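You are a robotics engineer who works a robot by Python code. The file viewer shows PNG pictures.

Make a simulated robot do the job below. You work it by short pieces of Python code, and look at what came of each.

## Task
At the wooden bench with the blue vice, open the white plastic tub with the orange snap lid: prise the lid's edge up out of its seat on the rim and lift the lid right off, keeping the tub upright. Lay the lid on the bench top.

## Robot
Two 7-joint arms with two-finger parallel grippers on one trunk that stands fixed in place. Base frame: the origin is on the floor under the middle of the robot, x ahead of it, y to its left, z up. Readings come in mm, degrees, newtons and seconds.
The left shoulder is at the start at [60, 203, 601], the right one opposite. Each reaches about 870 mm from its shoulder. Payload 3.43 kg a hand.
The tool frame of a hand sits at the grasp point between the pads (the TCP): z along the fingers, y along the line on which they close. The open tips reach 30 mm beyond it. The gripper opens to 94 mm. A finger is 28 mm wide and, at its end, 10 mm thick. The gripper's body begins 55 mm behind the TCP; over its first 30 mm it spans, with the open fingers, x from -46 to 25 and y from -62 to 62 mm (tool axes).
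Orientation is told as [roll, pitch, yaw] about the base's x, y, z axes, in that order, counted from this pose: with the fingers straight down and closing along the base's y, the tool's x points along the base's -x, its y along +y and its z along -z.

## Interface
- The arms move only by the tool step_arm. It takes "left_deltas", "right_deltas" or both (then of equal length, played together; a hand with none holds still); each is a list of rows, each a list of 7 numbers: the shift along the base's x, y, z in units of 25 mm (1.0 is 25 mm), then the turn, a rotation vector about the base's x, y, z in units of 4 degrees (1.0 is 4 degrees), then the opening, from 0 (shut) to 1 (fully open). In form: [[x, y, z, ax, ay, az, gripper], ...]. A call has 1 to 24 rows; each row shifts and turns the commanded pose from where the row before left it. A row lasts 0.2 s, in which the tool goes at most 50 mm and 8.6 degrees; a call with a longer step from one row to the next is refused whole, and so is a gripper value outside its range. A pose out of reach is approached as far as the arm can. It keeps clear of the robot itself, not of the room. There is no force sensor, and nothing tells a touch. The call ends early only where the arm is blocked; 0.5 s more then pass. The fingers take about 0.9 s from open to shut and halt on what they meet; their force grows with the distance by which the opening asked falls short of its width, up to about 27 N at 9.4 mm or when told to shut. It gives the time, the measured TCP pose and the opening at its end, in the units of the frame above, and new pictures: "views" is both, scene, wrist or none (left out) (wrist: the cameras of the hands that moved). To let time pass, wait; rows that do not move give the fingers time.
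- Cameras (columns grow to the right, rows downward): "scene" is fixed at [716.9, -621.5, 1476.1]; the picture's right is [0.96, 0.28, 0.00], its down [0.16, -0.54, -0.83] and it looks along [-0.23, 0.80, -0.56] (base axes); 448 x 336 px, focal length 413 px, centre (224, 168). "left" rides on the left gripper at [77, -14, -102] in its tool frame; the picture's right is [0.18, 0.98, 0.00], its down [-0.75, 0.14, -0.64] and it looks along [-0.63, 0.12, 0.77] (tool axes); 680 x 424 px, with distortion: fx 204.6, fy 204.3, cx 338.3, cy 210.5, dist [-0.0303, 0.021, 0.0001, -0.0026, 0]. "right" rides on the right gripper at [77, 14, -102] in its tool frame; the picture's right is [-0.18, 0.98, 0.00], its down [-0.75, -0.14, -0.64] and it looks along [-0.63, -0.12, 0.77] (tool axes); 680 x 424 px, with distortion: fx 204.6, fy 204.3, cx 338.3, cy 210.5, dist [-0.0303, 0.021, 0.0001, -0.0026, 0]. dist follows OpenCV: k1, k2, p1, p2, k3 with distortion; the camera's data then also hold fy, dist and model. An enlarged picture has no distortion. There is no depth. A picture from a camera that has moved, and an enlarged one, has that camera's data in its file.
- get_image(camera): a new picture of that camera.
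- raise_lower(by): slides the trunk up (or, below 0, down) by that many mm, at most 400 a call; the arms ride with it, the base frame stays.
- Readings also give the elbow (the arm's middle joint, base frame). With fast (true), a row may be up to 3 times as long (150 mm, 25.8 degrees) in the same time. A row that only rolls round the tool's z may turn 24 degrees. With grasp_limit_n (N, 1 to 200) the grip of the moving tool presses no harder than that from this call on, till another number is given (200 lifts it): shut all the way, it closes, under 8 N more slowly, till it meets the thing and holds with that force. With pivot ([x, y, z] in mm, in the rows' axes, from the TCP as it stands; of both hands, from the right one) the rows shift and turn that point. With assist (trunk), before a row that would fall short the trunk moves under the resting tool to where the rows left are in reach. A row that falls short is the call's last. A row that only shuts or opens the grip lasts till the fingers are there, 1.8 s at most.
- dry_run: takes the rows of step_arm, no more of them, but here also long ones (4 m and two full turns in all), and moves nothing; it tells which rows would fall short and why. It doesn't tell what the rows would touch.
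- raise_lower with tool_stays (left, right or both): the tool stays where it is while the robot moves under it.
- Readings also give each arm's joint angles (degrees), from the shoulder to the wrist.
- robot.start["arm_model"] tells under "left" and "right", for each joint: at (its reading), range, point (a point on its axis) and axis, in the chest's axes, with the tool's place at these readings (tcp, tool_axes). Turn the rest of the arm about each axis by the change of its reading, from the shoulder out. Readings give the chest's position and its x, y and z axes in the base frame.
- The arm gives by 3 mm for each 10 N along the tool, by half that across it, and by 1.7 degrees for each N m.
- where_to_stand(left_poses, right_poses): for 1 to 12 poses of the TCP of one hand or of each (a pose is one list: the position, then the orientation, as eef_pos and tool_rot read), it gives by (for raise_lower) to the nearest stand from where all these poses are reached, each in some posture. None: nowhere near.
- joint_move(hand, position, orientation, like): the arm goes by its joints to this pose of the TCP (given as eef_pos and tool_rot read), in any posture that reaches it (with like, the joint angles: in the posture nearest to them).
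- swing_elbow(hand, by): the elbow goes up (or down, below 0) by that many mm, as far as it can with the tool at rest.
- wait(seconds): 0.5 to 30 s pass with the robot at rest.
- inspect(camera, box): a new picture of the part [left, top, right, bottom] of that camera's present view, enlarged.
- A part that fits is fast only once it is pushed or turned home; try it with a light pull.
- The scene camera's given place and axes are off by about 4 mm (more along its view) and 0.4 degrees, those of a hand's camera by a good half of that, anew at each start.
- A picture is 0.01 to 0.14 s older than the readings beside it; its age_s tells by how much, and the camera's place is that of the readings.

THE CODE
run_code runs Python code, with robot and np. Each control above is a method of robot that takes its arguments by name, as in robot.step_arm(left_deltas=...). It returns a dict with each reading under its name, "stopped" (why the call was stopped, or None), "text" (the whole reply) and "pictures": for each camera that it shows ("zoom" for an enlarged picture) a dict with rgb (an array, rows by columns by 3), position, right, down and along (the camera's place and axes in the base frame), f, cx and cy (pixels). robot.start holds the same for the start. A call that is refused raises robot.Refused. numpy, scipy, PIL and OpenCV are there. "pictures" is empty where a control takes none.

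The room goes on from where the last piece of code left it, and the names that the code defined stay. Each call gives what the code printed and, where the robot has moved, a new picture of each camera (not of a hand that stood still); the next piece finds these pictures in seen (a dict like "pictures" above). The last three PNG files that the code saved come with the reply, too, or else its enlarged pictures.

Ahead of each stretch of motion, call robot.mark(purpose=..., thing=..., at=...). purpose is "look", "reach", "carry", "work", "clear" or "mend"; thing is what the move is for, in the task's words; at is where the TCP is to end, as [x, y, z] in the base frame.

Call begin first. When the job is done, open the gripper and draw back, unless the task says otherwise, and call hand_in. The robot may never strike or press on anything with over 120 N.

Request:
begin()

```text
The code runs in /workdir/runs/start0.
t: 0.0
left_eef_pos: [425.3, 203.8, 885.5]
left_tool_rot: [-0.1, -0.1, 0.0]
left_finger_gap: 93.9
left_joint angles: [-30.9, 12.7, -8.2, 58.9, -18.5, 115.2, 15.8]
left_elbow: [158.5, 263.7, 925.5]
right_eef_pos: [426.2, -204.0, 856.6]
right_tool_rot: [0.0, 0.1, 0.0]
right_finger_gap: 94.0
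right_joint angles: [-22.0, 9.7, 2.1, 68.0, -19.8, 109.6, 18.6]
right_elbow: [148.7, -280.9, 925.2]
trunk travel left (down, up): [-156.0, 94.0]
chest position: [1.9, 0.8, 599.7]
chest axes: [[1.0, 0.0, -0.002], [0.0, 1.0, 0.0], [0.002, 0.0, 1.0]]
at 0 s; pictures: scene, right, left
```

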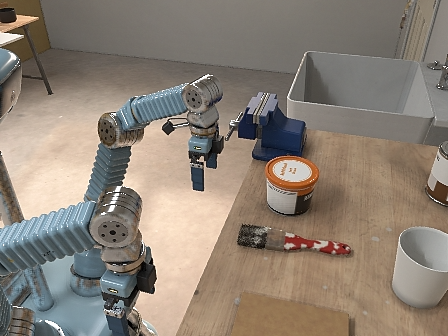

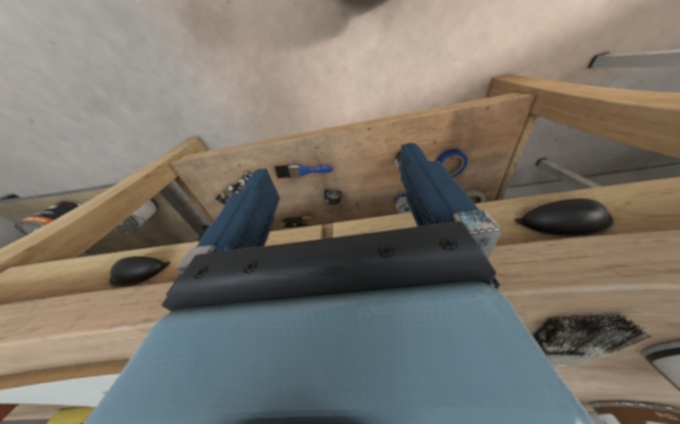

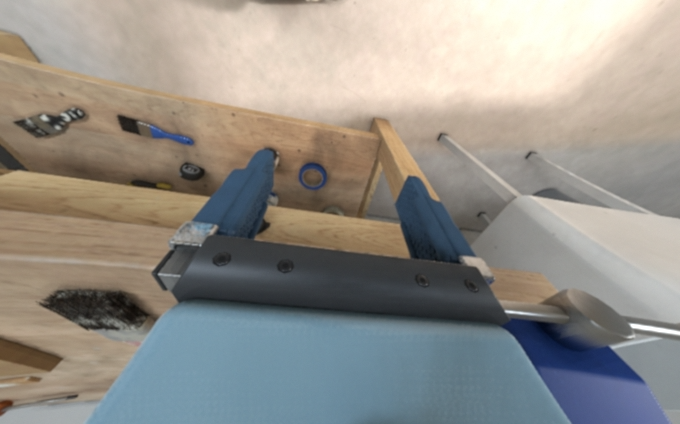

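```python
print(robot.start.keys())
for k,v in robot.start.items():
    if k not in('pictures','text'): print(k,v)
for k,p in robot.start['pictures'].items():
    print(k,{a:b for a,b in p.items() if a!='rgb'})
from PIL import Image
r=robot.inspect(camera='scene',box=[252,145,332,220])
z=r['pictures']['zoom']; print({a:b for a,b in z.items() if a!='rgb'}, z['rgb'].shape)
Image.fromarray(z['rgb']).save('z1.png')
r=robot.inspect(camera='scene',box=[170,70,448,336])
z2=r['pictures']['zoom']; print({a:b for a,b in z2.items() if a!='rgb'}, z2['rgb'].shape)
Image.fromarray(z2['rgb']).save('z2.png')
```

```text
dict_keys(['stopped', 'text', 't', 'left_eef_pos', 'left_tool_rot', 'left_finger_gap', 'left_joint angles', 'left_elbow', 'right_eef_pos', 'right_tool_rot', 'right_finger_gap', 'right_joint angles', 'right_elbow', 'trunk travel left (down, up)', 'chest position', 'chest axes', 'pictures', 'arm_model'])
stopped None
t 0.0
left_eef_pos [425.3, 203.8, 885.5]
left_tool_rot [-0.1, -0.1, 0.0]
left_finger_gap 93.9
left_joint angles [-30.9, 12.7, -8.2, 58.9, -18.5, 115.2, 15.8]
left_elbow [158.5, 263.7, 925.5]
right_eef_pos [426.2, -204.0, 856.6]
right_tool_rot [0.0, 0.1, 0.0]
right_finger_gap 94.0
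right_joint angles [-22.0, 9.7, 2.1, 68.0, -19.8, 109.6, 18.6]
right_elbow [148.7, -280.9, 925.2]
trunk travel left (down, up) [-156.0, 94.0]
chest position [1.9, 0.8, 599.7]
chest axes [[1.0, 0.0, -0.002], [0.0, 1.0, 0.0], [0.002, 0.0, 1.0]]
arm_model {'left': {'at': [-30.86, 12.75, -8.22, 58.92, -18.47, 115.18, 15.77], 'range': [[-129.0, 129.0], [-84.0, 118.0], [-147.0, 147.0], [2.0, 147.0], [-164.0, 164.0], [-115.0, 115.0], [-172.0, 172.0]], 'point': [[59.1, 147.3, -150.9], [58.8, 202.8, 1.2], [78.1, 226.3, 99.5], [156.1, 265.6, 326.3], [233.1, 255.8, 401.0], [420.4, 202.8, 493.3], [420.7, 202.8, 423.3]], 'axis': [[-0.0018, 0.3429, 0.9394], [0.5135, 0.8064, -0.2934], [-0.1876, -0.2281, -0.9554], [0.3885, 0.8761, -0.2855], [-0.8695, 0.246, -0.4284], [0.2718, 0.9623, 0.0009], [-0.0033, 0.0, 1.0]], 'slides': [False, False, False, False, False, False, False], 'tcp': [421.1, 202.8, 288.3], 'tool_axes': [[-1.0, 0.0001, -0.0033], [0.0001, 1.0, 0.0], [0.0033, 0.0, -1.0]]}, 'right': {'at': [-22.02, 9.75, 2.06, 67.95, -19.8, 109.59, 18.56], 'range': [[-129.0, 129.0], [-84.0, 118.0], [-147.0, 147.0], [2.0, 147.0], [-164.0, 164.0], [-115.0, 115.0], [-172.0, 172.0]], 'point': [[59.1, -147.3, -150.9], [58.8, -202.8, 1.2], [74.8, -231.5, 98.8], [144.9, -282.4, 325.8], [228.3, -267.4, 392.4], [420.4, -202.8, 465.2], [420.6, -202.8, 395.2]], 'axis': [[0.0018, 0.3429, -0.9394], [-0.3755, 0.8709, 0.3171], [0.1551, -0.2783, 0.9479], [-0.4081, 0.8558, 0.318], [0.8921, 0.2997, 0.338], [-0.3182, 0.948, -0.0008], [0.003, 0.0001, -1.0]], 'slides': [False, False, False, False, False, False, False], 'tcp': [421.0, -202.8, 260.2], 'tool_axes': [[-1.0, 0.0, -0.003], [0.0, 1.0, 0.0001], [0.003, 0.0001, -1.0]]}}
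scene {'position': array([ 716.9, -621.5, 1476.1]), 'right': array([0.9599, 0.2803, 0.    ]), 'down': array([ 0.1565, -0.5361, -0.8295]), 'along': array([-0.2325,  0.7963, -0.5585]), 'f': 413.2, 'cx': 224.0, 'cy': 168.0, 'age_s': 0.019}
right {'position': array([ 349.1, -189. ,  958.6]), 'right': array([1.837e-01, 9.830e-01, 2.000e-04]), 'down': array([ 0.7539, -0.141 ,  0.6417]), 'along': array([ 0.6308, -0.1178, -0.767 ]), 'f': 204.6, 'cx': 338.3, 'cy': 210.5, 'fy': 204.3, 'dist': array([-0.0303,  0.021 ,  0.0001, -0.0026,  0.    ]), 'model': 'radial', 'age_s': 0.032}
left {'position': array([349.6, 190.6, 987.5]), 'right': array([-1.815e-01,  9.834e-01, -3.000e-04]), 'down': array([0.7545, 0.1395, 0.6414]), 'along': array([ 0.6307,  0.1163, -0.7673]), 'f': 204.6, 'cx': 338.3, 'cy': 210.5, 'fy': 204.3, 'dist': array([-0.0303,  0.021 ,  0.0001, -0.0026,  0.    ]), 'model': 'radial', 'age_s': 0.035}
{'position': array([ 716.9, -621.5, 1476.1]), 'right': array([0.9599, 0.2803, 0.    ]), 'down': array([ 0.1565, -0.5361, -0.8295]), 'along': array([-0.2325,  0.7963, -0.5585]), 'f': 1851.1, 'cx': -80.6, 'cy': 103.0, 'age_s': 0.019} (336, 448, 3)
{'position': array([ 716.9, -621.5, 1476.1]), 'right': array([0.9599, 0.2803, 0.    ]), 'down': array([ 0.1565, -0.5361, -0.8295]), 'along': array([-0.2325,  0.7963, -0.5585]), 'f': 521.9, 'cx': 165.1, 'cy': 123.8, 'age_s': 0.019} (336, 448, 3)
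at 0 s; pictures: z1.png, z2.png
```

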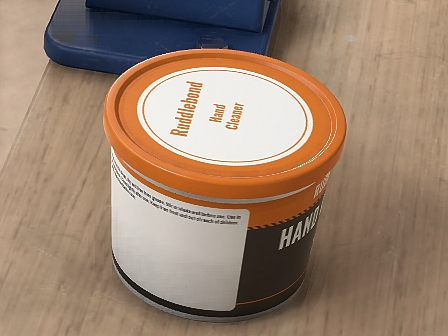

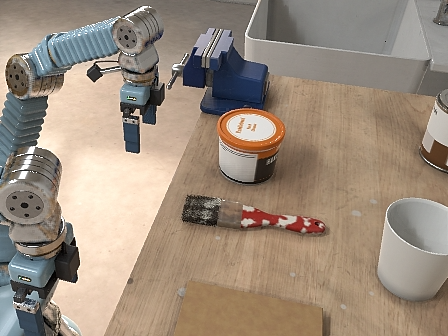

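```python
import cv2
def zoom(cam,box,name,scale=2):
    r=robot.inspect(camera=cam,box=box)
    z=r['pictures']['zoom']
    im=Image.fromarray(z['rgb'])
    if scale!=1: im=im.resize((im.width*scale,im.height*scale),Image.LANCZOS)
    im.save(name)
    print(name,{a:b for a,b in z.items() if a!='rgb'}, z['rgb'].shape)
    return z
za=zoom('scene',[256,151,330,219],'za.png')
zb=zoom('scene',[215,80,335,170],'zb.png')
zc=zoom('scene',[215,195,365,300],'zc.png')
```

```text
za.png {'position': array([ 716.9, -621.5, 1476.1]), 'right': array([0.9599, 0.2803, 0.    ]), 'down': array([ 0.1565, -0.5361, -0.8295]), 'along': array([-0.2325,  0.7963, -0.5585]), 'f': 2041.7, 'cx': -116.9, 'cy': 84.0, 'age_s': 0.019} (336, 448, 3)
zb.png {'position': array([ 716.9, -621.5, 1476.1]), 'right': array([0.9599, 0.2803, 0.    ]), 'down': array([ 0.1565, -0.5361, -0.8295]), 'along': array([-0.2325,  0.7963, -0.5585]), 'f': 1542.6, 'cx': 33.6, 'cy': 328.5, 'age_s': 0.019} (336, 448, 3)
zc.png {'position': array([ 716.9, -621.5, 1476.1]), 'right': array([0.9599, 0.2803, 0.    ]), 'down': array([ 0.1565, -0.5361, -0.8295]), 'along': array([-0.2325,  0.7963, -0.5585]), 'f': 1234.1, 'cx': 26.9, 'cy': -69.4, 'age_s': 0.019} (336, 448, 3)
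at 0 s; pictures: za.png, zb.png, zc.png
```

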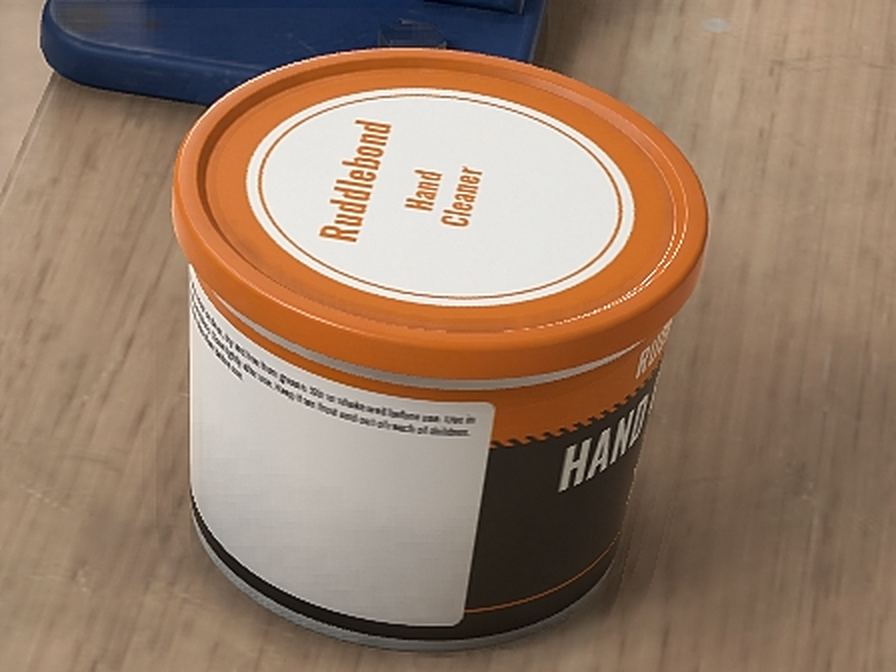

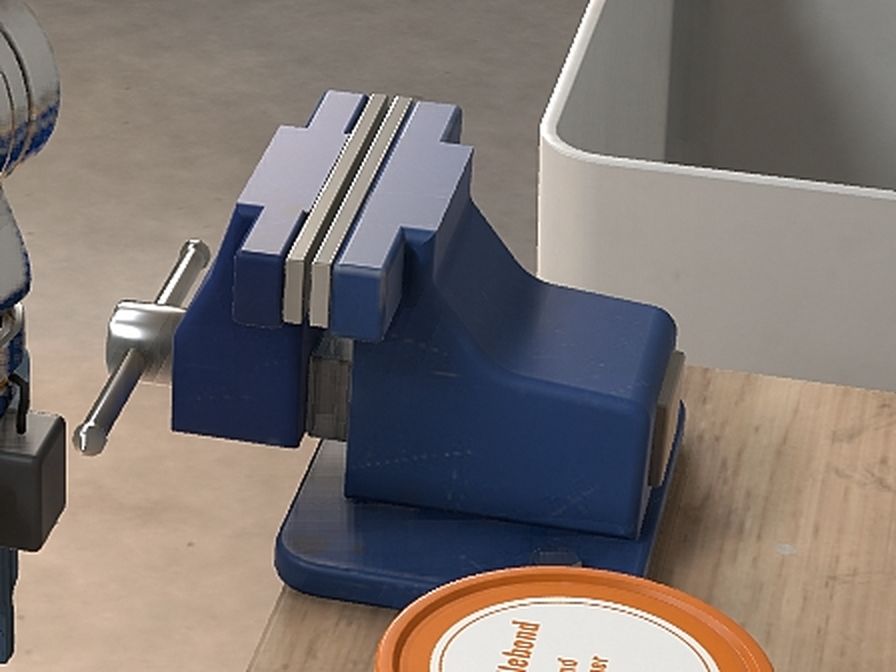

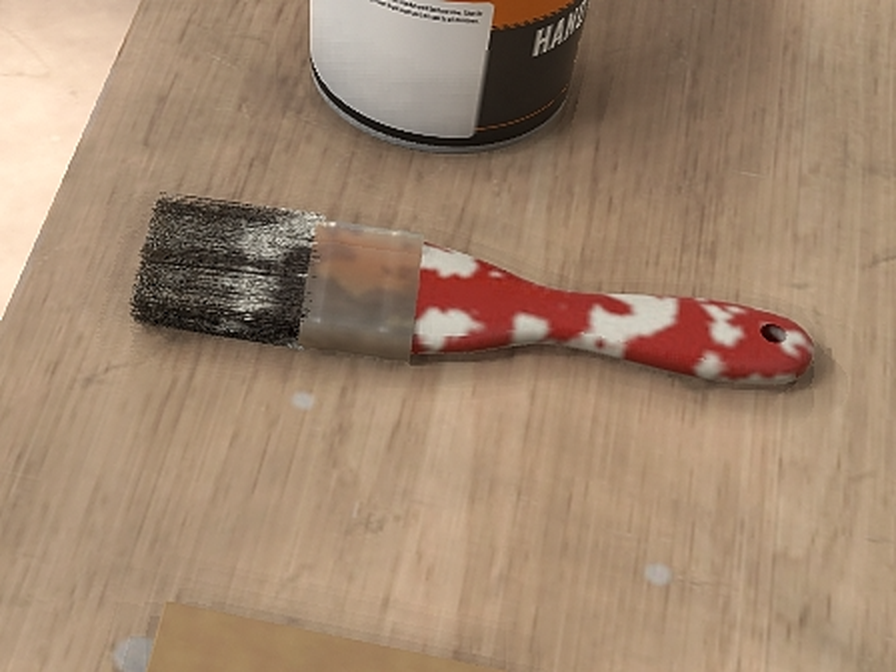

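```python
zl=zoom('left',[0,190,220,424],'zl.png',1)
zr=zoom('right',[480,200,680,424],'zr.png',1)
zv=zoom('left',[460,200,680,424],'zv.png',1)
```

```text
zl.png {'position': array([349.6, 190.6, 987.5]), 'right': array([-1.815e-01,  9.834e-01, -3.000e-04]), 'down': array([0.7545, 0.1395, 0.6414]), 'along': array([ 0.6307,  0.1163, -0.7673]), 'f': 370.3, 'cx': 687.7, 'cy': 37.2, 'age_s': 0.035} (423, 680, 3)
zr.png {'position': array([ 349.1, -189. ,  958.6]), 'right': array([1.837e-01, 9.830e-01, 2.000e-04]), 'down': array([ 0.7539, -0.141 ,  0.6417]), 'along': array([ 0.6308, -0.1178, -0.767 ]), 'f': 386.3, 'cx': -37.6, 'cy': 20.0, 'age_s': 0.032} (423, 680, 3)
zv.png {'position': array([349.6, 190.6, 987.5]), 'right': array([-1.815e-01,  9.834e-01, -3.000e-04]), 'down': array([0.7545, 0.1395, 0.6414]), 'along': array([ 0.6307,  0.1163, -0.7673]), 'f': 385.1, 'cx': -35.3, 'cy': 19.9, 'age_s': 0.035} (423, 680, 3)
at 0 s; pictures: zl.png, zr.png, zv.png
```

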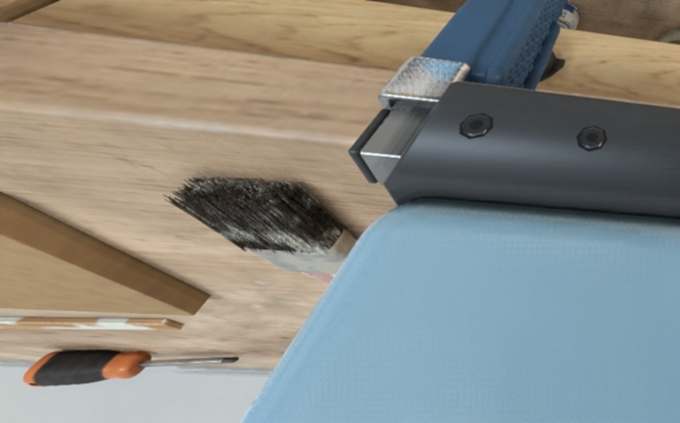

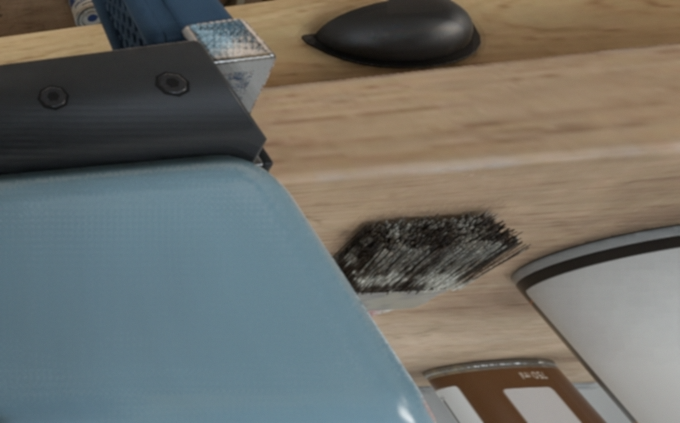

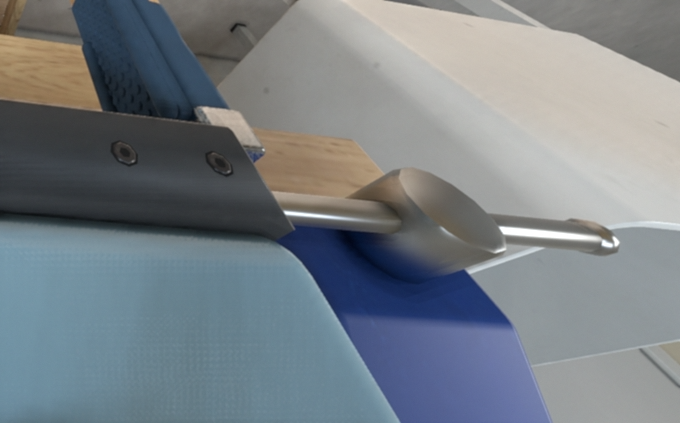

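```python
def ray(c,u,v):
    fy=c.get('fy',c['f'])
    x=(u-c['cx'])/c['f']; y=(v-c['cy'])/fy
    if 'dist' in c and c['dist'] is not None:
        K=np.array([[c['f'],0,c['cx']],[0,fy,c['cy']],[0,0,1]])
        x,y=cv2.undistortPoints(np.array([[[u,v]]],float),K,np.array(c['dist'],float))[0,0]
    d=np.array(c['along'])+x*np.array(c['right'])+y*np.array(c['down'])
    return np.array(c['position'],float),d/np.linalg.norm(d)
def proj(c,P):
    P=np.atleast_2d(np.array(P,float))-np.array(c['position'])
    X=P@np.array(c['right']);Y=P@np.array(c['down']);Z=P@np.array(c['along'])
    x=X/Z;y=Y/Z
    if 'dist' in c and c['dist'] is not None:
        k1,k2,p1,p2,k3=c['dist'];r2=x*x+y*y
        s=1+k1*r2+k2*r2*r2+k3*r2**3
        x,y=x*s+2*p1*x*y+p2*(r2+2*x*x),y*s+p1*(r2+2*y*y)+2*p2*x*y
    return np.c_[c['f']*x+c['cx'],c.get('fy',c['f'])*y+c['cy']]
def atz(c,u,v,z):
    o,d=ray(c,u,v);return o+d*(z-o[2])/d[2]
def tri(rays):
    A=np.zeros((3,3));b=np.zeros(3)
    for o,d in rays:
        M=np.eye(3)-np.outer(d,d);A+=M;b+=M@o
    p=np.linalg.solve(A,b)
    return p,[np.linalg.norm(np.cross(p-o,d)) for o,d in rays]
# brush corner near (-y side): scene zc (133,318)/2 ; left zl (168,198); 
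print(tri([ray(zc,133/2,318/2),ray(zl,168,198)]))
# brush corner +y: scene (160,197)/2; right zr (525,246)
print(tri([ray(zc,160/2,197/2),ray(zr,525,246)]))
# board corner: scene zc (167,602)/2
for z in (800,820,840,850,860,880):
    print(z,'edge scene',atz(zc,0,315/2,z).round(),atz(zc,138/2,0,z).round(),'left',atz(zl,0,103,z).round(),atz(zl,340,146,z).round(),'right',atz(zr,290,176,z).round(),atz(zr,670,147,z).round())
```

```text
(array([577.71118348, -40.18598559, 893.27816862]), [np.float64(3.506570093985269), np.float64(3.5065700939851516)])
(array([570.04344711,  14.71005059, 894.47436062]), [np.float64(0.6602238033115602), np.float64(0.6602238033115353)])
800 edge scene [503.  36. 800.] [504. 245. 800.] left [ 666. -293.  800.] [681. -58. 800.] right [690.  17. 800.] [696. 278. 800.]
820 edge scene [510.  17. 820.] [510. 220. 820.] left [ 632. -242.  820.] [646. -31. 820.] right [647.  -9. 820.] [652. 219. 820.]
840 edge scene [516.  -3. 840.] [516. 194. 840.] left [ 599. -190.  840.] [610.  -5. 840.] right [604. -35. 840.] [608. 160. 840.]
850 edge scene [519. -12. 850.] [519. 181. 850.] left [ 582. -164.  850.] [593.   9. 850.] right [582. -48. 850.] [587. 131. 850.]
860 edge scene [522. -22. 860.] [522. 168. 860.] left [ 565. -139.  860.] [575.  22. 860.] right [561. -61. 860.] [565. 101. 860.]
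880 edge scene [529. -42. 880.] [529. 143. 880.] left [531. -87. 880.] [540.  48. 880.] right [518. -87. 880.] [521.  42. 880.]
at 0 s; pictures: none, as the robot has not moved
```

```python
from scipy.optimize import least_squares
zb0=879
bot=np.array([(191,525),(200,552),(225,585),(270,617),(330,640),(400,650),(460,648),(520,634),(570,609),(605,575)])/2
P=np.array([atz(za,u,v,zb0) for u,v in bot])
def fitc(P):
    A=np.c_[2*P[:,0],2*P[:,1],np.ones(len(P))];b=(P[:,:2]**2).sum(1)
    s=np.linalg.lstsq(A,b,rcond=None)[0];R=np.sqrt(s[2]+s[0]**2+s[1]**2)
    return s[:2],R,np.hypot(*(P[:,:2]-s[:2]).T)-R
print(fitc(P))
# white disc segmentation
im=za['rgb'].astype(float)
big=cv2.resize(za['rgb'],None,fx=2,fy=2,interpolation=cv2.INTER_CUBIC)
hsv=cv2.cvtColor(big,cv2.COLOR_RGB2HSV)
org=((hsv[...,1]>140)&(hsv[...,0]<25)&(hsv[...,2]>90)).astype(np.uint8)
wh=((hsv[...,1]<90)&(hsv[...,2]>170)).astype(np.uint8)
wh[315:]=0
wh=cv2.morphologyEx(wh,cv2.MORPH_OPEN,np.ones((3,3)))
cs,_=cv2.findContours(wh,cv2.RETR_EXTERNAL,cv2.CHAIN_APPROX_NONE)
c=max(cs,key=lambda c:cv2.contourArea(cv2.convexHull(c)))
hull=cv2.convexHull(c)[:,0,:]
for z in (960,970,975,980,985,990):
    P=np.array([atz(za,(u+.5)/2-.5,(v+.5)/2-.5,z) for u,v in hull]);cc,R,e=fitc(P);print(z,cc.round(1),round(R,1),e.std().round(2))
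cs,_=cv2.findContours(org,cv2.RETR_EXTERNAL,cv2.CHAIN_APPROX_NONE)
c=max(cs,key=cv2.contourArea)[:,0,:]
top=c[c[:,1]<185]
for z in (960,970,975,980,985,990):
    P=np.array([atz(za,(u+.5)/2-.5,(v+.5)/2-.5,z) for u,v in top[::5]]);cc,R,e=fitc(P);print('outer',z,cc.round(1),round(R,1),e.std().round(2))
```

```text
(array([649.32025665, 132.99720277]), np.float64(49.15936455098941), array([-0.79626368, -0.09837445,  0.51813379,  0.74909589,  0.48687752,
       -0.29064209, -0.59847057, -0.68816679, -0.20242311,  0.88513316]))
960 [649.5 147.3] 43.2 0.11
970 [650.8 132.4] 42.3 0.11
975 [651.4 125. ] 41.9 0.11
980 [652.1 117.5] 41.5 0.1
985 [652.8 110.1] 41.1 0.1
990 [653.4 102.6] 40.6 0.1
outer 960 [650.  147.9] 59.3 0.51
outer 970 [651.3 133. ] 58.1 0.5
outer 975 [651.9 125.6] 57.5 0.49
outer 980 [652.6 118.1] 57.0 0.49
outer 985 [653.2 110.7] 56.4 0.48
outer 990 [653.9 103.2] 55.8 0.48
at 0 s; pictures: none, as the robot has not moved
```

```python
S=robot.start['pictures']['scene']
for n,(u,v) in dict(b1=(133,318),b2=(160,197),fer1=(412,362),fer2=(422,232),hend=(815,355),hlow=(760,390),board=(167,602),board2=(480,672)).items():
    print(n,atz(zc,u/2,v/2,zb0+(8 if n[0] in 'fh' or n in('b1','b2') else 10)).round())
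for n,(u,v,z) in dict(boardL=(240,293,889),boardR=(349,312,889),cupbase=(418,296,879),tinbase=(440,200,879)).items(): print(n,atz(S,u,v,z).round())
for n,(u,v,z) in dict(vb1=(280,585,879),vb2=(640,600,879),vb3=(686,400,890)).items(): print(n,atz(zb,u/2,v/2,z).round())
print('handle far',tri([ray(zb,195/2,250/2),ray(zv,608,240)]))
print('hub',tri([ray(zb,112/2,335/2),ray(zv,452,212)]))
o,d=ray(zb,90/2,442/2)
for z in (930,940,950,960): print('handle near',atz(zb,45,221,z).round())
zd=zoom('scene',[150,90,250,200],'zd.png')
ze=zoom('scene',[200,230,448,336],'ze.png')
zf=zoom('right',[0,230,260,424],'zf.png',1)
```

```text
b1 [574. -37. 887.]
b2 [568.  24. 887.]
fer1 [667. -31. 887.]
fer2 [660.  32. 887.]
hend [794.   9. 887.]
hlow [777. -12. 887.]
board [ 614. -150.  889.]
board2 [ 706. -149.  889.]
boardL [ 610. -154.  889.]
boardR [ 795. -141.  889.]
cupbase [912. -64. 879.]
tinbase [987. 243. 879.]
vb1 [529. 296. 879.]
vb2 [654. 322. 879.]
vb3 [653. 453. 890.]
handle far (array([456.6691614 , 448.73464431, 930.19112961]), [np.float64(1.0562215135224766), np.float64(1.0562215135223891)])
hub (array([445.68766793, 366.98685485, 931.83288054]), [np.float64(0.44947825089418547), np.float64(0.4494782508942345)])
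handle near [459. 290. 930.]
handle near [464. 273. 940.]
handle near [469. 257. 950.]
handle near [473. 240. 960.]
zd.png {'position': array([ 716.9, -621.5, 1476.1]), 'right': array([0.9599, 0.2803, 0.    ]), 'down': array([ 0.1565, -0.5361, -0.8295]), 'along': array([-0.2325,  0.7963, -0.5585]), 'f': 1262.1, 'cx': 297.3, 'cy': 238.3, 'age_s': 0.019} (336, 448, 3)
ze.png {'position': array([ 716.9, -621.5, 1476.1]), 'right': array([0.9599, 0.2803, 0.    ]), 'down': array([ 0.1565, -0.5361, -0.8295]), 'along': array([-0.2325,  0.7963, -0.5585]), 'f': 746.4, 'cx': 43.4, 'cy': 32.5, 'age_s': 0.019} (336, 448, 3)
zf.png {'position': array([ 349.1, -189. ,  958.6]), 'right': array([1.837e-01, 9.830e-01, 2.000e-04]), 'down': array([ 0.7539, -0.141 ,  0.6417]), 'along': array([ 0.6308, -0.1178, -0.767 ]), 'f': 441.7, 'cx': 767.8, 'cy': -39.8, 'age_s': 0.032} (423, 680, 3)
at 0 s; pictures: zd.png, ze.png, zf.png
```

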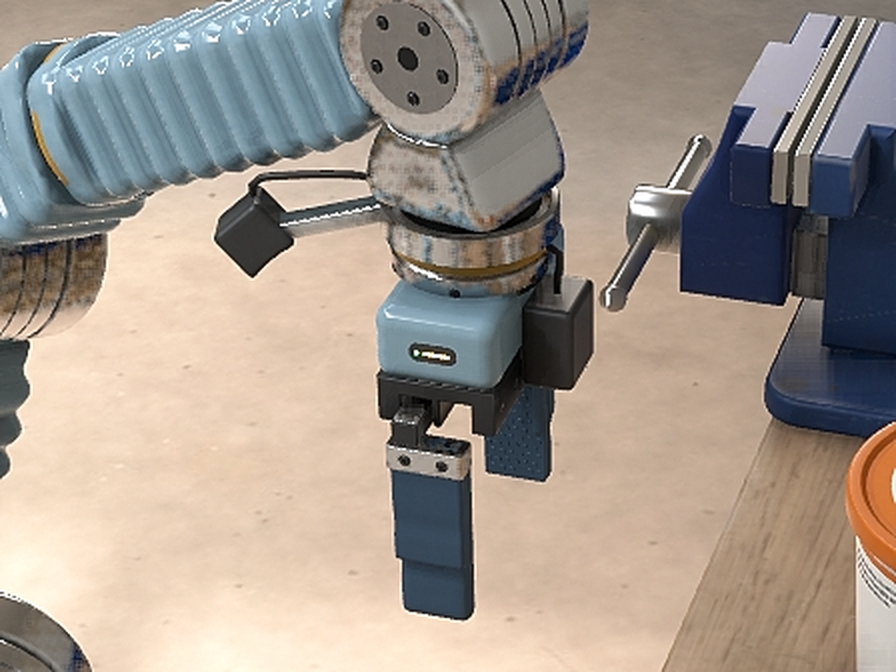

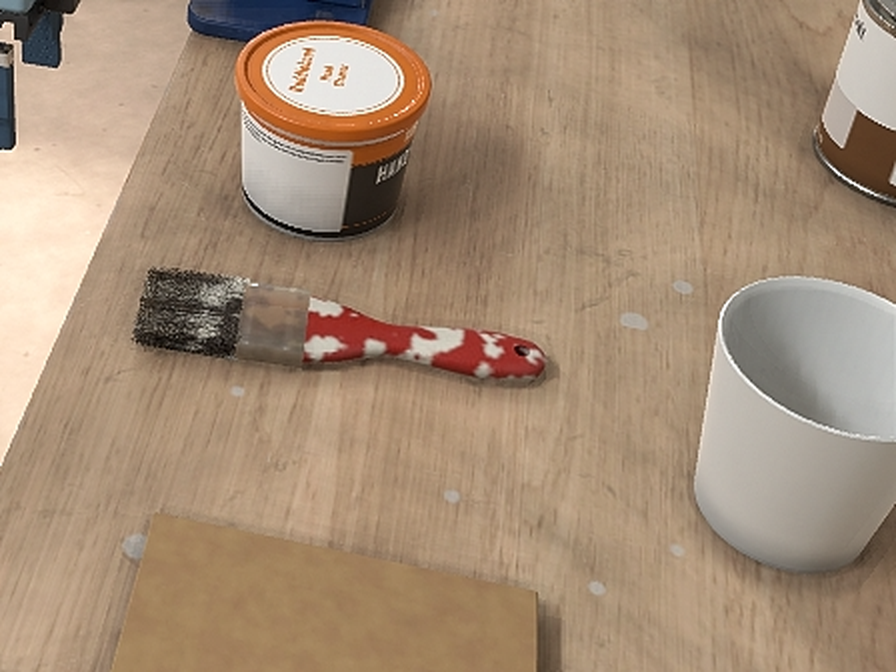

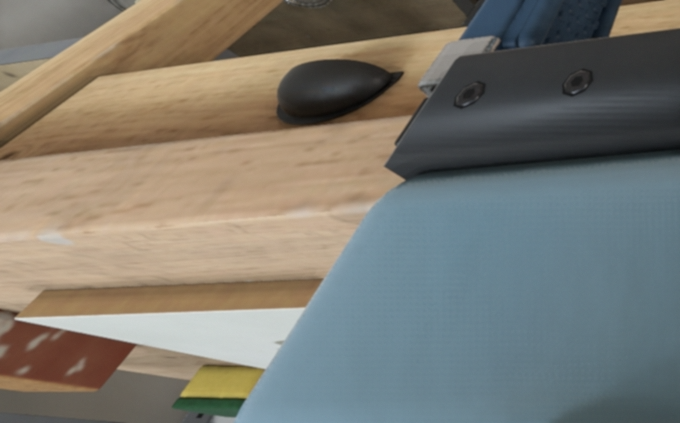

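```python
def circ(c,R,z,n=360):
    a=np.linspace(0,2*np.pi,n);return np.c_[c[0]+R*np.cos(a),c[1]+R*np.sin(a),np.full(n,z)]
def overlay(cam,curves,name,s=3,crop=None):
    im=cv2.resize(cam['rgb'],None,fx=s,fy=s,interpolation=cv2.INTER_CUBIC).copy()
    for P,col in curves:
        q=(proj(cam,P)+.5)*s-.5
        for u,v in q:
            if 0<=u<im.shape[1]-1 and 0<=v<im.shape[0]-1: im[int(round(v)),int(round(u))]=col
    if crop: im=im[crop[1]:crop[3],crop[0]:crop[2]]
    Image.fromarray(im).save(name)
C=np.array([650.5,133.])
overlay(za,[(circ(C,49,879),(0,255,0)),(circ(C,57.5,970),(0,255,255)),(circ(C,57.5,960),(0,0,255)),(circ(C,54,958),(0,255,0)),(circ(C,52,972),(255,255,255))],'o.png')
Image.fromarray(cv2.resize(za['rgb'],None,fx=3,fy=3,interpolation=cv2.INTER_CUBIC)).save('raw.png')
```

```text
at 0 s; pictures: o.png, raw.png
```

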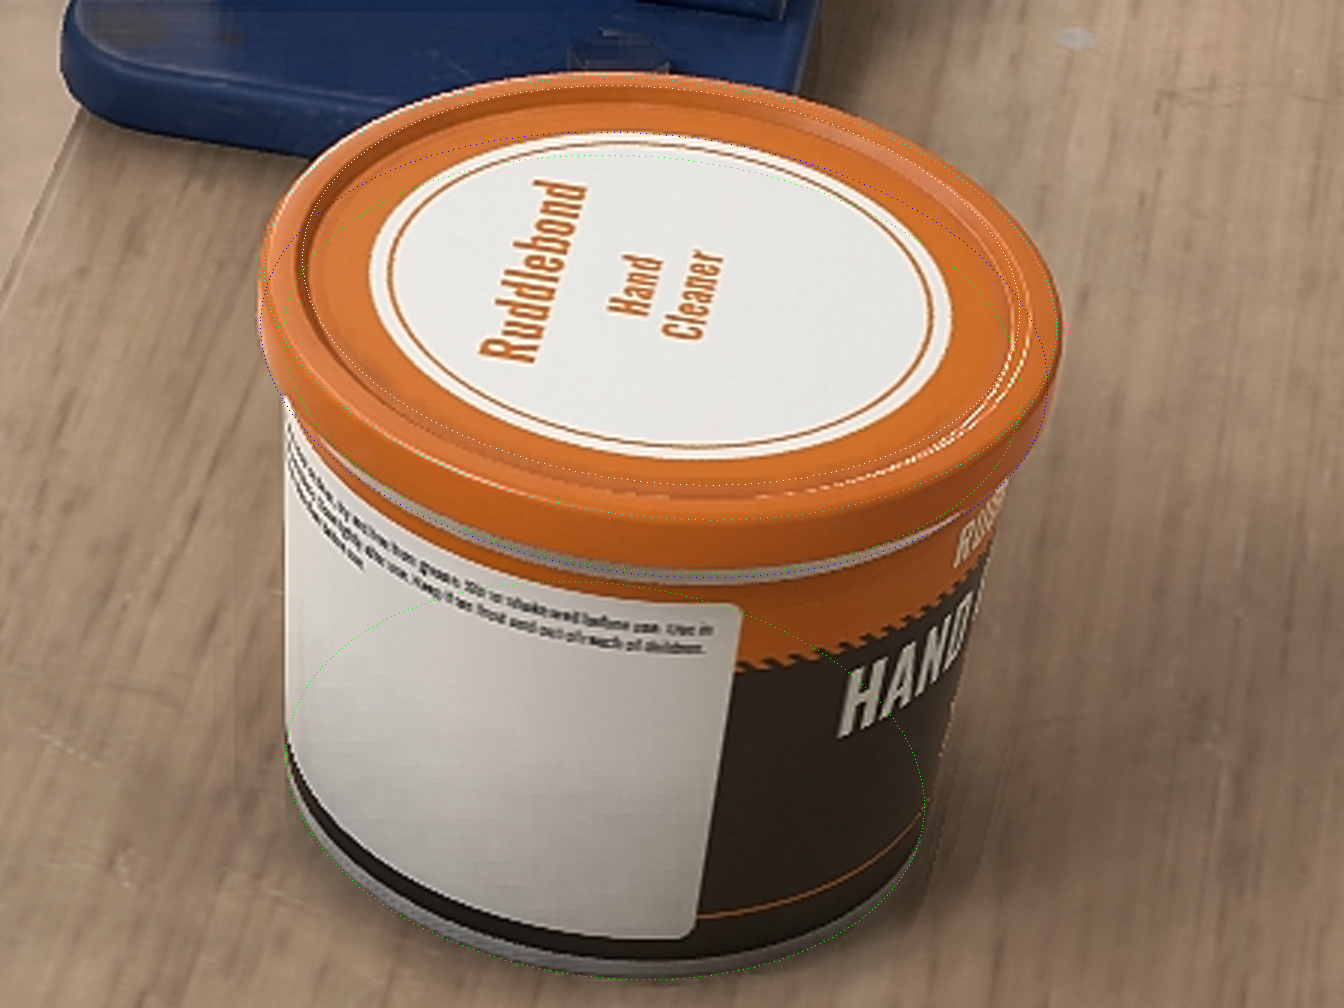

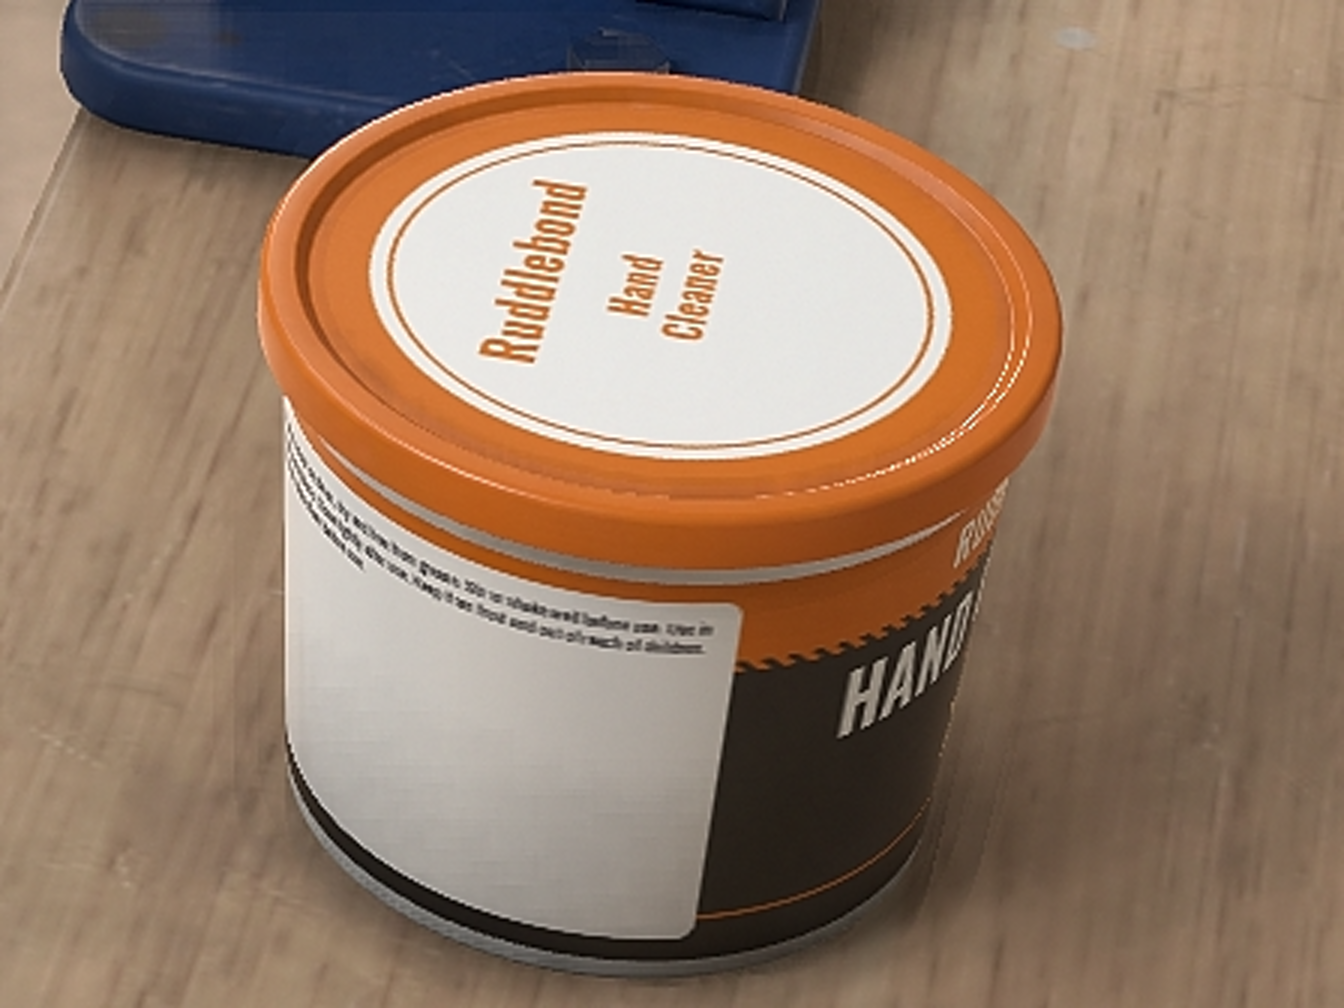

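```python
from scipy.spatial.transform import Rotation as Rot
R0=np.diag([-1.,1,-1])
def R_of(rpy): return Rot.from_euler('xyz',rpy,degrees=True).as_matrix()@R0
def rpy_of(R): return Rot.from_matrix(R@R0.T).as_euler('xyz',degrees=True)
def zdir(h,t):
    h,t=np.radians([h,t]);return np.array([np.cos(h)*np.cos(t),np.sin(h)*np.cos(t),-np.sin(t)])
def Rleft(h,t):
    z=zdir(h,t);y=np.array([-np.sin(np.radians(h)),np.cos(np.radians(h)),0]);return np.c_[np.cross(y,z),y,z]
def Rright(h,t,side):
    z=zdir(h,t);x=side*np.array([-np.sin(np.radians(h)),np.cos(np.radians(h)),0]);return np.c_[x,np.cross(z,x),z]
def rows(p0,Ra,p1,Rb,g0,g1,n,ease=True):
    rv=Rot.from_matrix(Rb@Ra.T).as_rotvec(degrees=True)
    t=np.linspace(0,1,n+1)
    s=(0.5*t+0.5*(3*t**2-2*t**3)) if ease else t
    return [list((np.array(p1)-p0)*(s[i+1]-s[i])/25)+list(rv*(s[i+1]-s[i])/4)+[float(g0+(g1-g0)*s[i+1])] for i in range(n)]
pl0=np.array(robot.start['left_eef_pos']);pr0=np.array(robot.start['right_eef_pos'])
RL=Rleft(0,22); tipL=np.array([627,133,897.]); pL=tipL-30*RL[:,2]
for side in (1,-1):
    RR=Rright(62,25,side)
    e=np.array([C[0]-57.5*np.cos(np.radians(62)),C[1]-57.5*np.sin(np.radians(62)),966])
    pR=e-24*RR[:,2]
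    RD=Rright(25,30,side); pD=np.array([730-57.5*np.cos(np.radians(25)),-75-57.5*np.sin(np.radians(25)),893])-24*RD[:,2]
    print(side,pR.round(),rpy_of(RR).round(),pD.round(),rpy_of(RD).round(),'turn',np.linalg.norm(Rot.from_matrix(RR@R0.T).as_rotvec(degrees=True)))
    print(robot.where_to_stand(left_poses=[list(pL)+list(rpy_of(RL))],right_poses=[list(pR)+list(rpy_of(RR)),list(pR+[0,0,40])+list(rpy_of(RR)),list(pD)+list(rpy_of(RD))])['text'])
    # as if the trunk were 90 higher
    d=np.array([0,0,90.])
    rr=rows(pr0,R0,pR-d,RR,1,.25,16)+rows(pR,RR,pR+[0,0,40],RR,.25,.25,2)+rows(pR+[0,0,40],RR,pD,RD,.25,.25,6)
    ll=rows(pl0,R0,pL-d,RL,1,1,16)+[[0]*6+[1]]*8
    print(robot.dry_run(left_deltas=ll,right_deltas=rr)['text'])
```

```text
1 [613.  63. 976.] [ 65.   0. -28.] [ 659. -108.  905.] [ 60.   0. -65.] turn 70.16224642558228
by: None
every row is in reach
-1 [613.  63. 976.] [-65.   0. 152.] [ 659. -108.  905.] [-60.   0. 115.] turn 156.4539872949456
by: None
every row is in reach
at 0 s; pictures: scene
```

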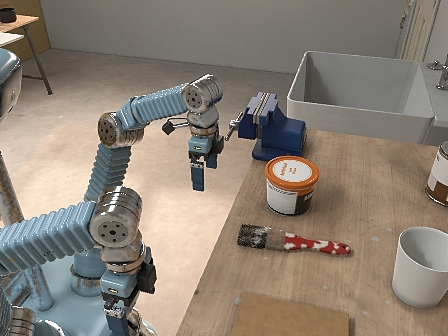

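```python
RR=Rright(62,25,1); RD=Rright(25,30,1)
pR=e-24*RR[:,2]
for nm,kw in dict(L=dict(left_poses=[list(pL)+list(rpy_of(RL))]),R=dict(right_poses=[list(pR)+list(rpy_of(RR))]),Rup=dict(right_poses=[list(pR+[0,0,40])+list(rpy_of(RR))]),D=dict(right_poses=[list(pD)+list(rpy_of(RD))])).items():
    r=robot.where_to_stand(**kw);print(nm,{k:v for k,v in r.items() if k!='pictures'})
for dz in (0,50,90):
    d=np.array([0,0,dz*1.])
    rr=rows(pr0,R0,pR-d,RR,1,.25,16)+rows(pR,RR,pR+[0,0,40],RR,.25,.25,2)+rows(pR+[0,0,40],RR,pD,RD,.25,.25,6)
    ll=rows(pl0,R0,pL-d,RL,1,1,16)+[[0]*6+[1]]*8
    r=robot.dry_run(left_deltas=ll,right_deltas=rr);print(dz,{k:v for k,v in r.items() if k!='pictures'})
```

```text
L {'stopped': None, 'text': 'by: 0.0', 'by': 0.0}
R {'stopped': None, 'text': 'by: None', 'by': None}
Rup {'stopped': None, 'text': 'by: None', 'by': None}
D {'stopped': None, 'text': 'by: 0.0', 'by': 0.0}
0 {'stopped': None, 'text': 'right hand would fall short: row 17, 18 (row 17: the arm is stretched; short by 19.0 mm and 0.0 degrees; another posture of the arm reaches the last pose; with assist the robot looks for a place from which the rows are in reach)', 'right hand would fall short': 'row 17, 18 (row 17: the arm is stretched; short by 19.0 mm and 0.0 degrees; another posture of the arm reaches the last pose; with assist the robot looks for a place from which the rows are in reach)'}
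50 {'stopped': None, 'text': 'every row is in reach', 'every row is in reach': ''}
90 {'stopped': None, 'text': 'every row is in reach', 'every row is in reach': ''}
at 0 s; pictures: scene
```

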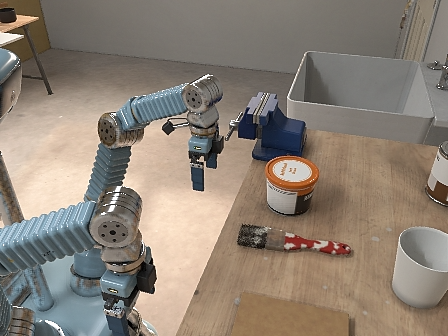

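```python
H=60;TH=25
RR=Rright(H,TH,1); uR=np.array([np.cos(np.radians(H)),np.sin(np.radians(H)),0])
edge=np.r_[C,960]-57.5*uR
pR=edge+6.7*RR[:,1]*np.sign(RR[2,1])+(3-30)*RR[:,2]
RL=Rleft(0,22); pL=np.array([626,133,897.])-30*RL[:,2]
preL=pL-45*RL[:,2]; preR=pR-40*RR[:,2]
print(preL,preR,RR)
robot.mark(purpose='reach',thing='white plastic tub and its orange lid',at=[float(x) for x in preL])
r=robot.raise_lower(by=90);print(r['text'])
cmd={'left':[np.array(r['left_eef_pos']),R_of(r['left_tool_rot']),1.0],'right':[np.array(r['right_eef_pos']),R_of(r['right_tool_rot']),1.0]}
def go(n,left=None,right=None,ease=True,**kw):
    a={}
    for h,t in (('left',left),('right',right)):
        if t is not None:
            p,R,g=cmd[h]; p1,R1,g1=[o if x is None else x for x,o in zip(t,cmd[h])]
            a[h+'_deltas']=[[float(x) for x in row] for row in rows(p,R,p1,R1,g,g1,n,ease)]
            a['_'+h]=[np.array(p1,float),R1,g1]
    new={h:a.pop('_'+h) for h in ('left','right') if '_'+h in a}
    r=robot.step_arm(**a,**kw)
    cmd.update(new); report(r); return r
def report(r):
    global last
    last=r
    print('t',r['t'],'stopped',r['stopped'],'chest',r.get('chest position'))
    for h in ('left','right'):
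        if h+'_eef_pos' in r:
            print(h,r[h+'_eef_pos'],r[h+'_tool_rot'],'gap',r[h+'_finger_gap'],'err',(np.array(r[h+'_eef_pos'])-cmd[h][0]).round(1),Rot.from_matrix(R_of(r[h+'_tool_rot'])@cmd[h][1].T).as_rotvec(degrees=True).round(2),'q',r[h+'_joint angles'],'elbow',r[h+'_elbow'])
r=go(14,left=(preL,RL,1.0),right=(preR,RR,0.28))
```

```text
[556.46121091 133.         925.09549451] [592.80446031  33.06839389 994.38768571] [[-0.8660254   0.21130913  0.45315389]
 [ 0.5         0.36599815  0.78488557]
 [ 0.          0.90630779 -0.42261826]]
t: 1.6
left_eef_pos: [425.2, 202.5, 974.9]
left_tool_rot: [-0.1, 0.0, 0.0]
left_finger_gap: 93.9
left_joint angles: [-31.0, 12.7, -8.3, 59.1, -18.4, 115.1, 15.9]
left_elbow: [160.6, 266.6, 1015.5]
right_eef_pos: [424.0, -203.6, 946.2]
right_tool_rot: [0.0, 0.1, 0.0]
right_finger_gap: 94.0
right_joint angles: [-21.9, 9.7, 2.0, 68.0, -19.8, 109.6, 18.5]
right_elbow: [147.5, -282.3, 1013.7]
trunk travel left (down, up): [-246.0, 4.0]
chest position: [1.2, 0.4, 689.3]
chest axes: [[1.0, 0.0, -0.0021], [0.0, 1.0, 0.0], [0.0021, 0.0, 1.0]]
t 5.6 stopped None chest [1.3, 0.6, 689.3]
left [553.6, 132.3, 926.4] [-0.3, -68.1, 0.6] gap 93.9 err [-2.9 -0.7  1.3] [-0.11 -0.1   0.32] q [-34.6, 0.3, -4.7, 109.3, -82.1, 35.5, 74.2] elbow [96.2, 300.2, 1018.7]
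right [592.0, 34.8, 997.3] [64.8, 0.0, -30.0] gap 26.1 err [-0.8  1.7  2.9] [-0.17  0.1   0.  ] q [-20.0, 23.1, 8.5, 65.7, 21.2, 48.8, 42.7] elbow [216.5, -246.7, 996.2]
at 6 s; pictures: scene, right, left
```

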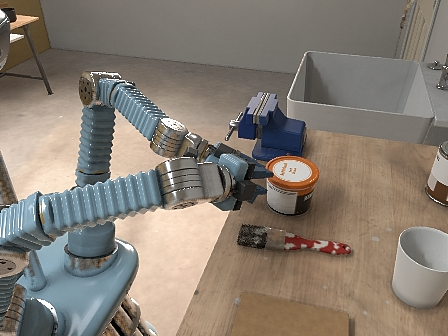

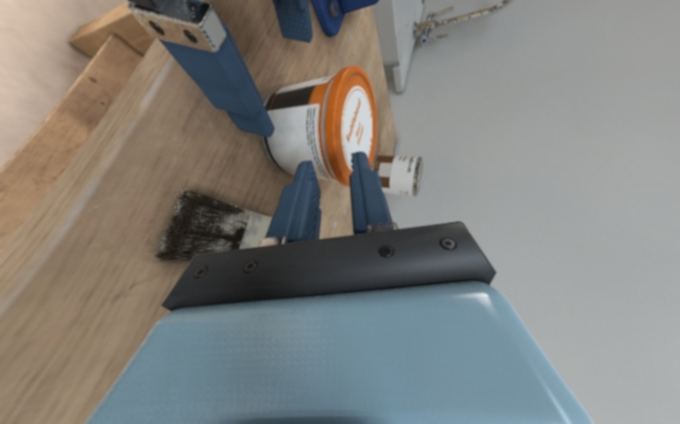

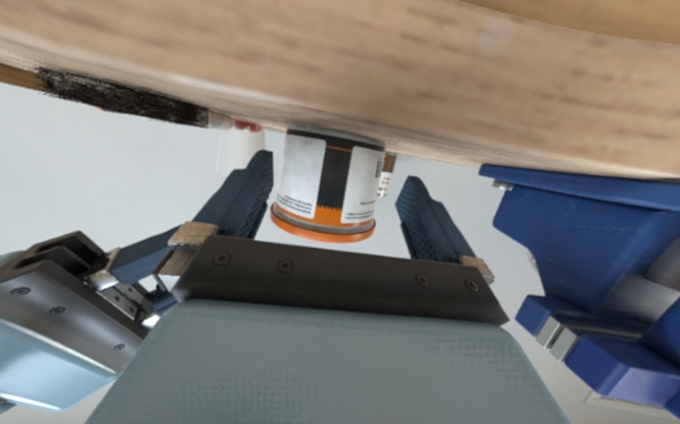

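```python
l1=zoom('left',[230,110,440,250],'l1.png',2)
r1=zoom('right',[225,55,435,200],'r1.png',2)
s1=zoom('scene',[215,140,330,225],'s1.png',2)
print(robot.get_image(camera='left')['text'])
```

```text
l1.png {'position': array([431.2, 119.5, 894. ]), 'right': array([-0.0709,  0.9821, -0.1743]), 'down': array([-0.3149,  0.1438,  0.9382]), 'along': array([0.9464, 0.1213, 0.2991]), 'f': 610.2, 'cx': 348.2, 'cy': 304.1, 'age_s': 0.025} (423, 680, 3)
r1.png {'position': array([ 483.3,   -2.9, 1054.3]), 'right': array([0.3698, 0.2697, 0.8891]), 'down': array([ 0.3318, -0.9321,  0.1448]), 'along': array([ 0.8678,  0.2414, -0.4342]), 'f': 587.9, 'cx': 362.0, 'cy': 453.4, 'age_s': 0.023} (423, 680, 3)
s1.png {'position': array([ 716.9, -621.5, 1476.1]), 'right': array([0.9599, 0.2803, 0.    ]), 'down': array([ 0.1565, -0.5361, -0.8295]), 'along': array([-0.2325,  0.7963, -0.5585]), 'f': 1609.7, 'cx': 35.1, 'cy': 111.5, 'age_s': 0.043} (336, 448, 3)
taken
at 6 s; pictures: l1.png, r1.png, s1.png
```

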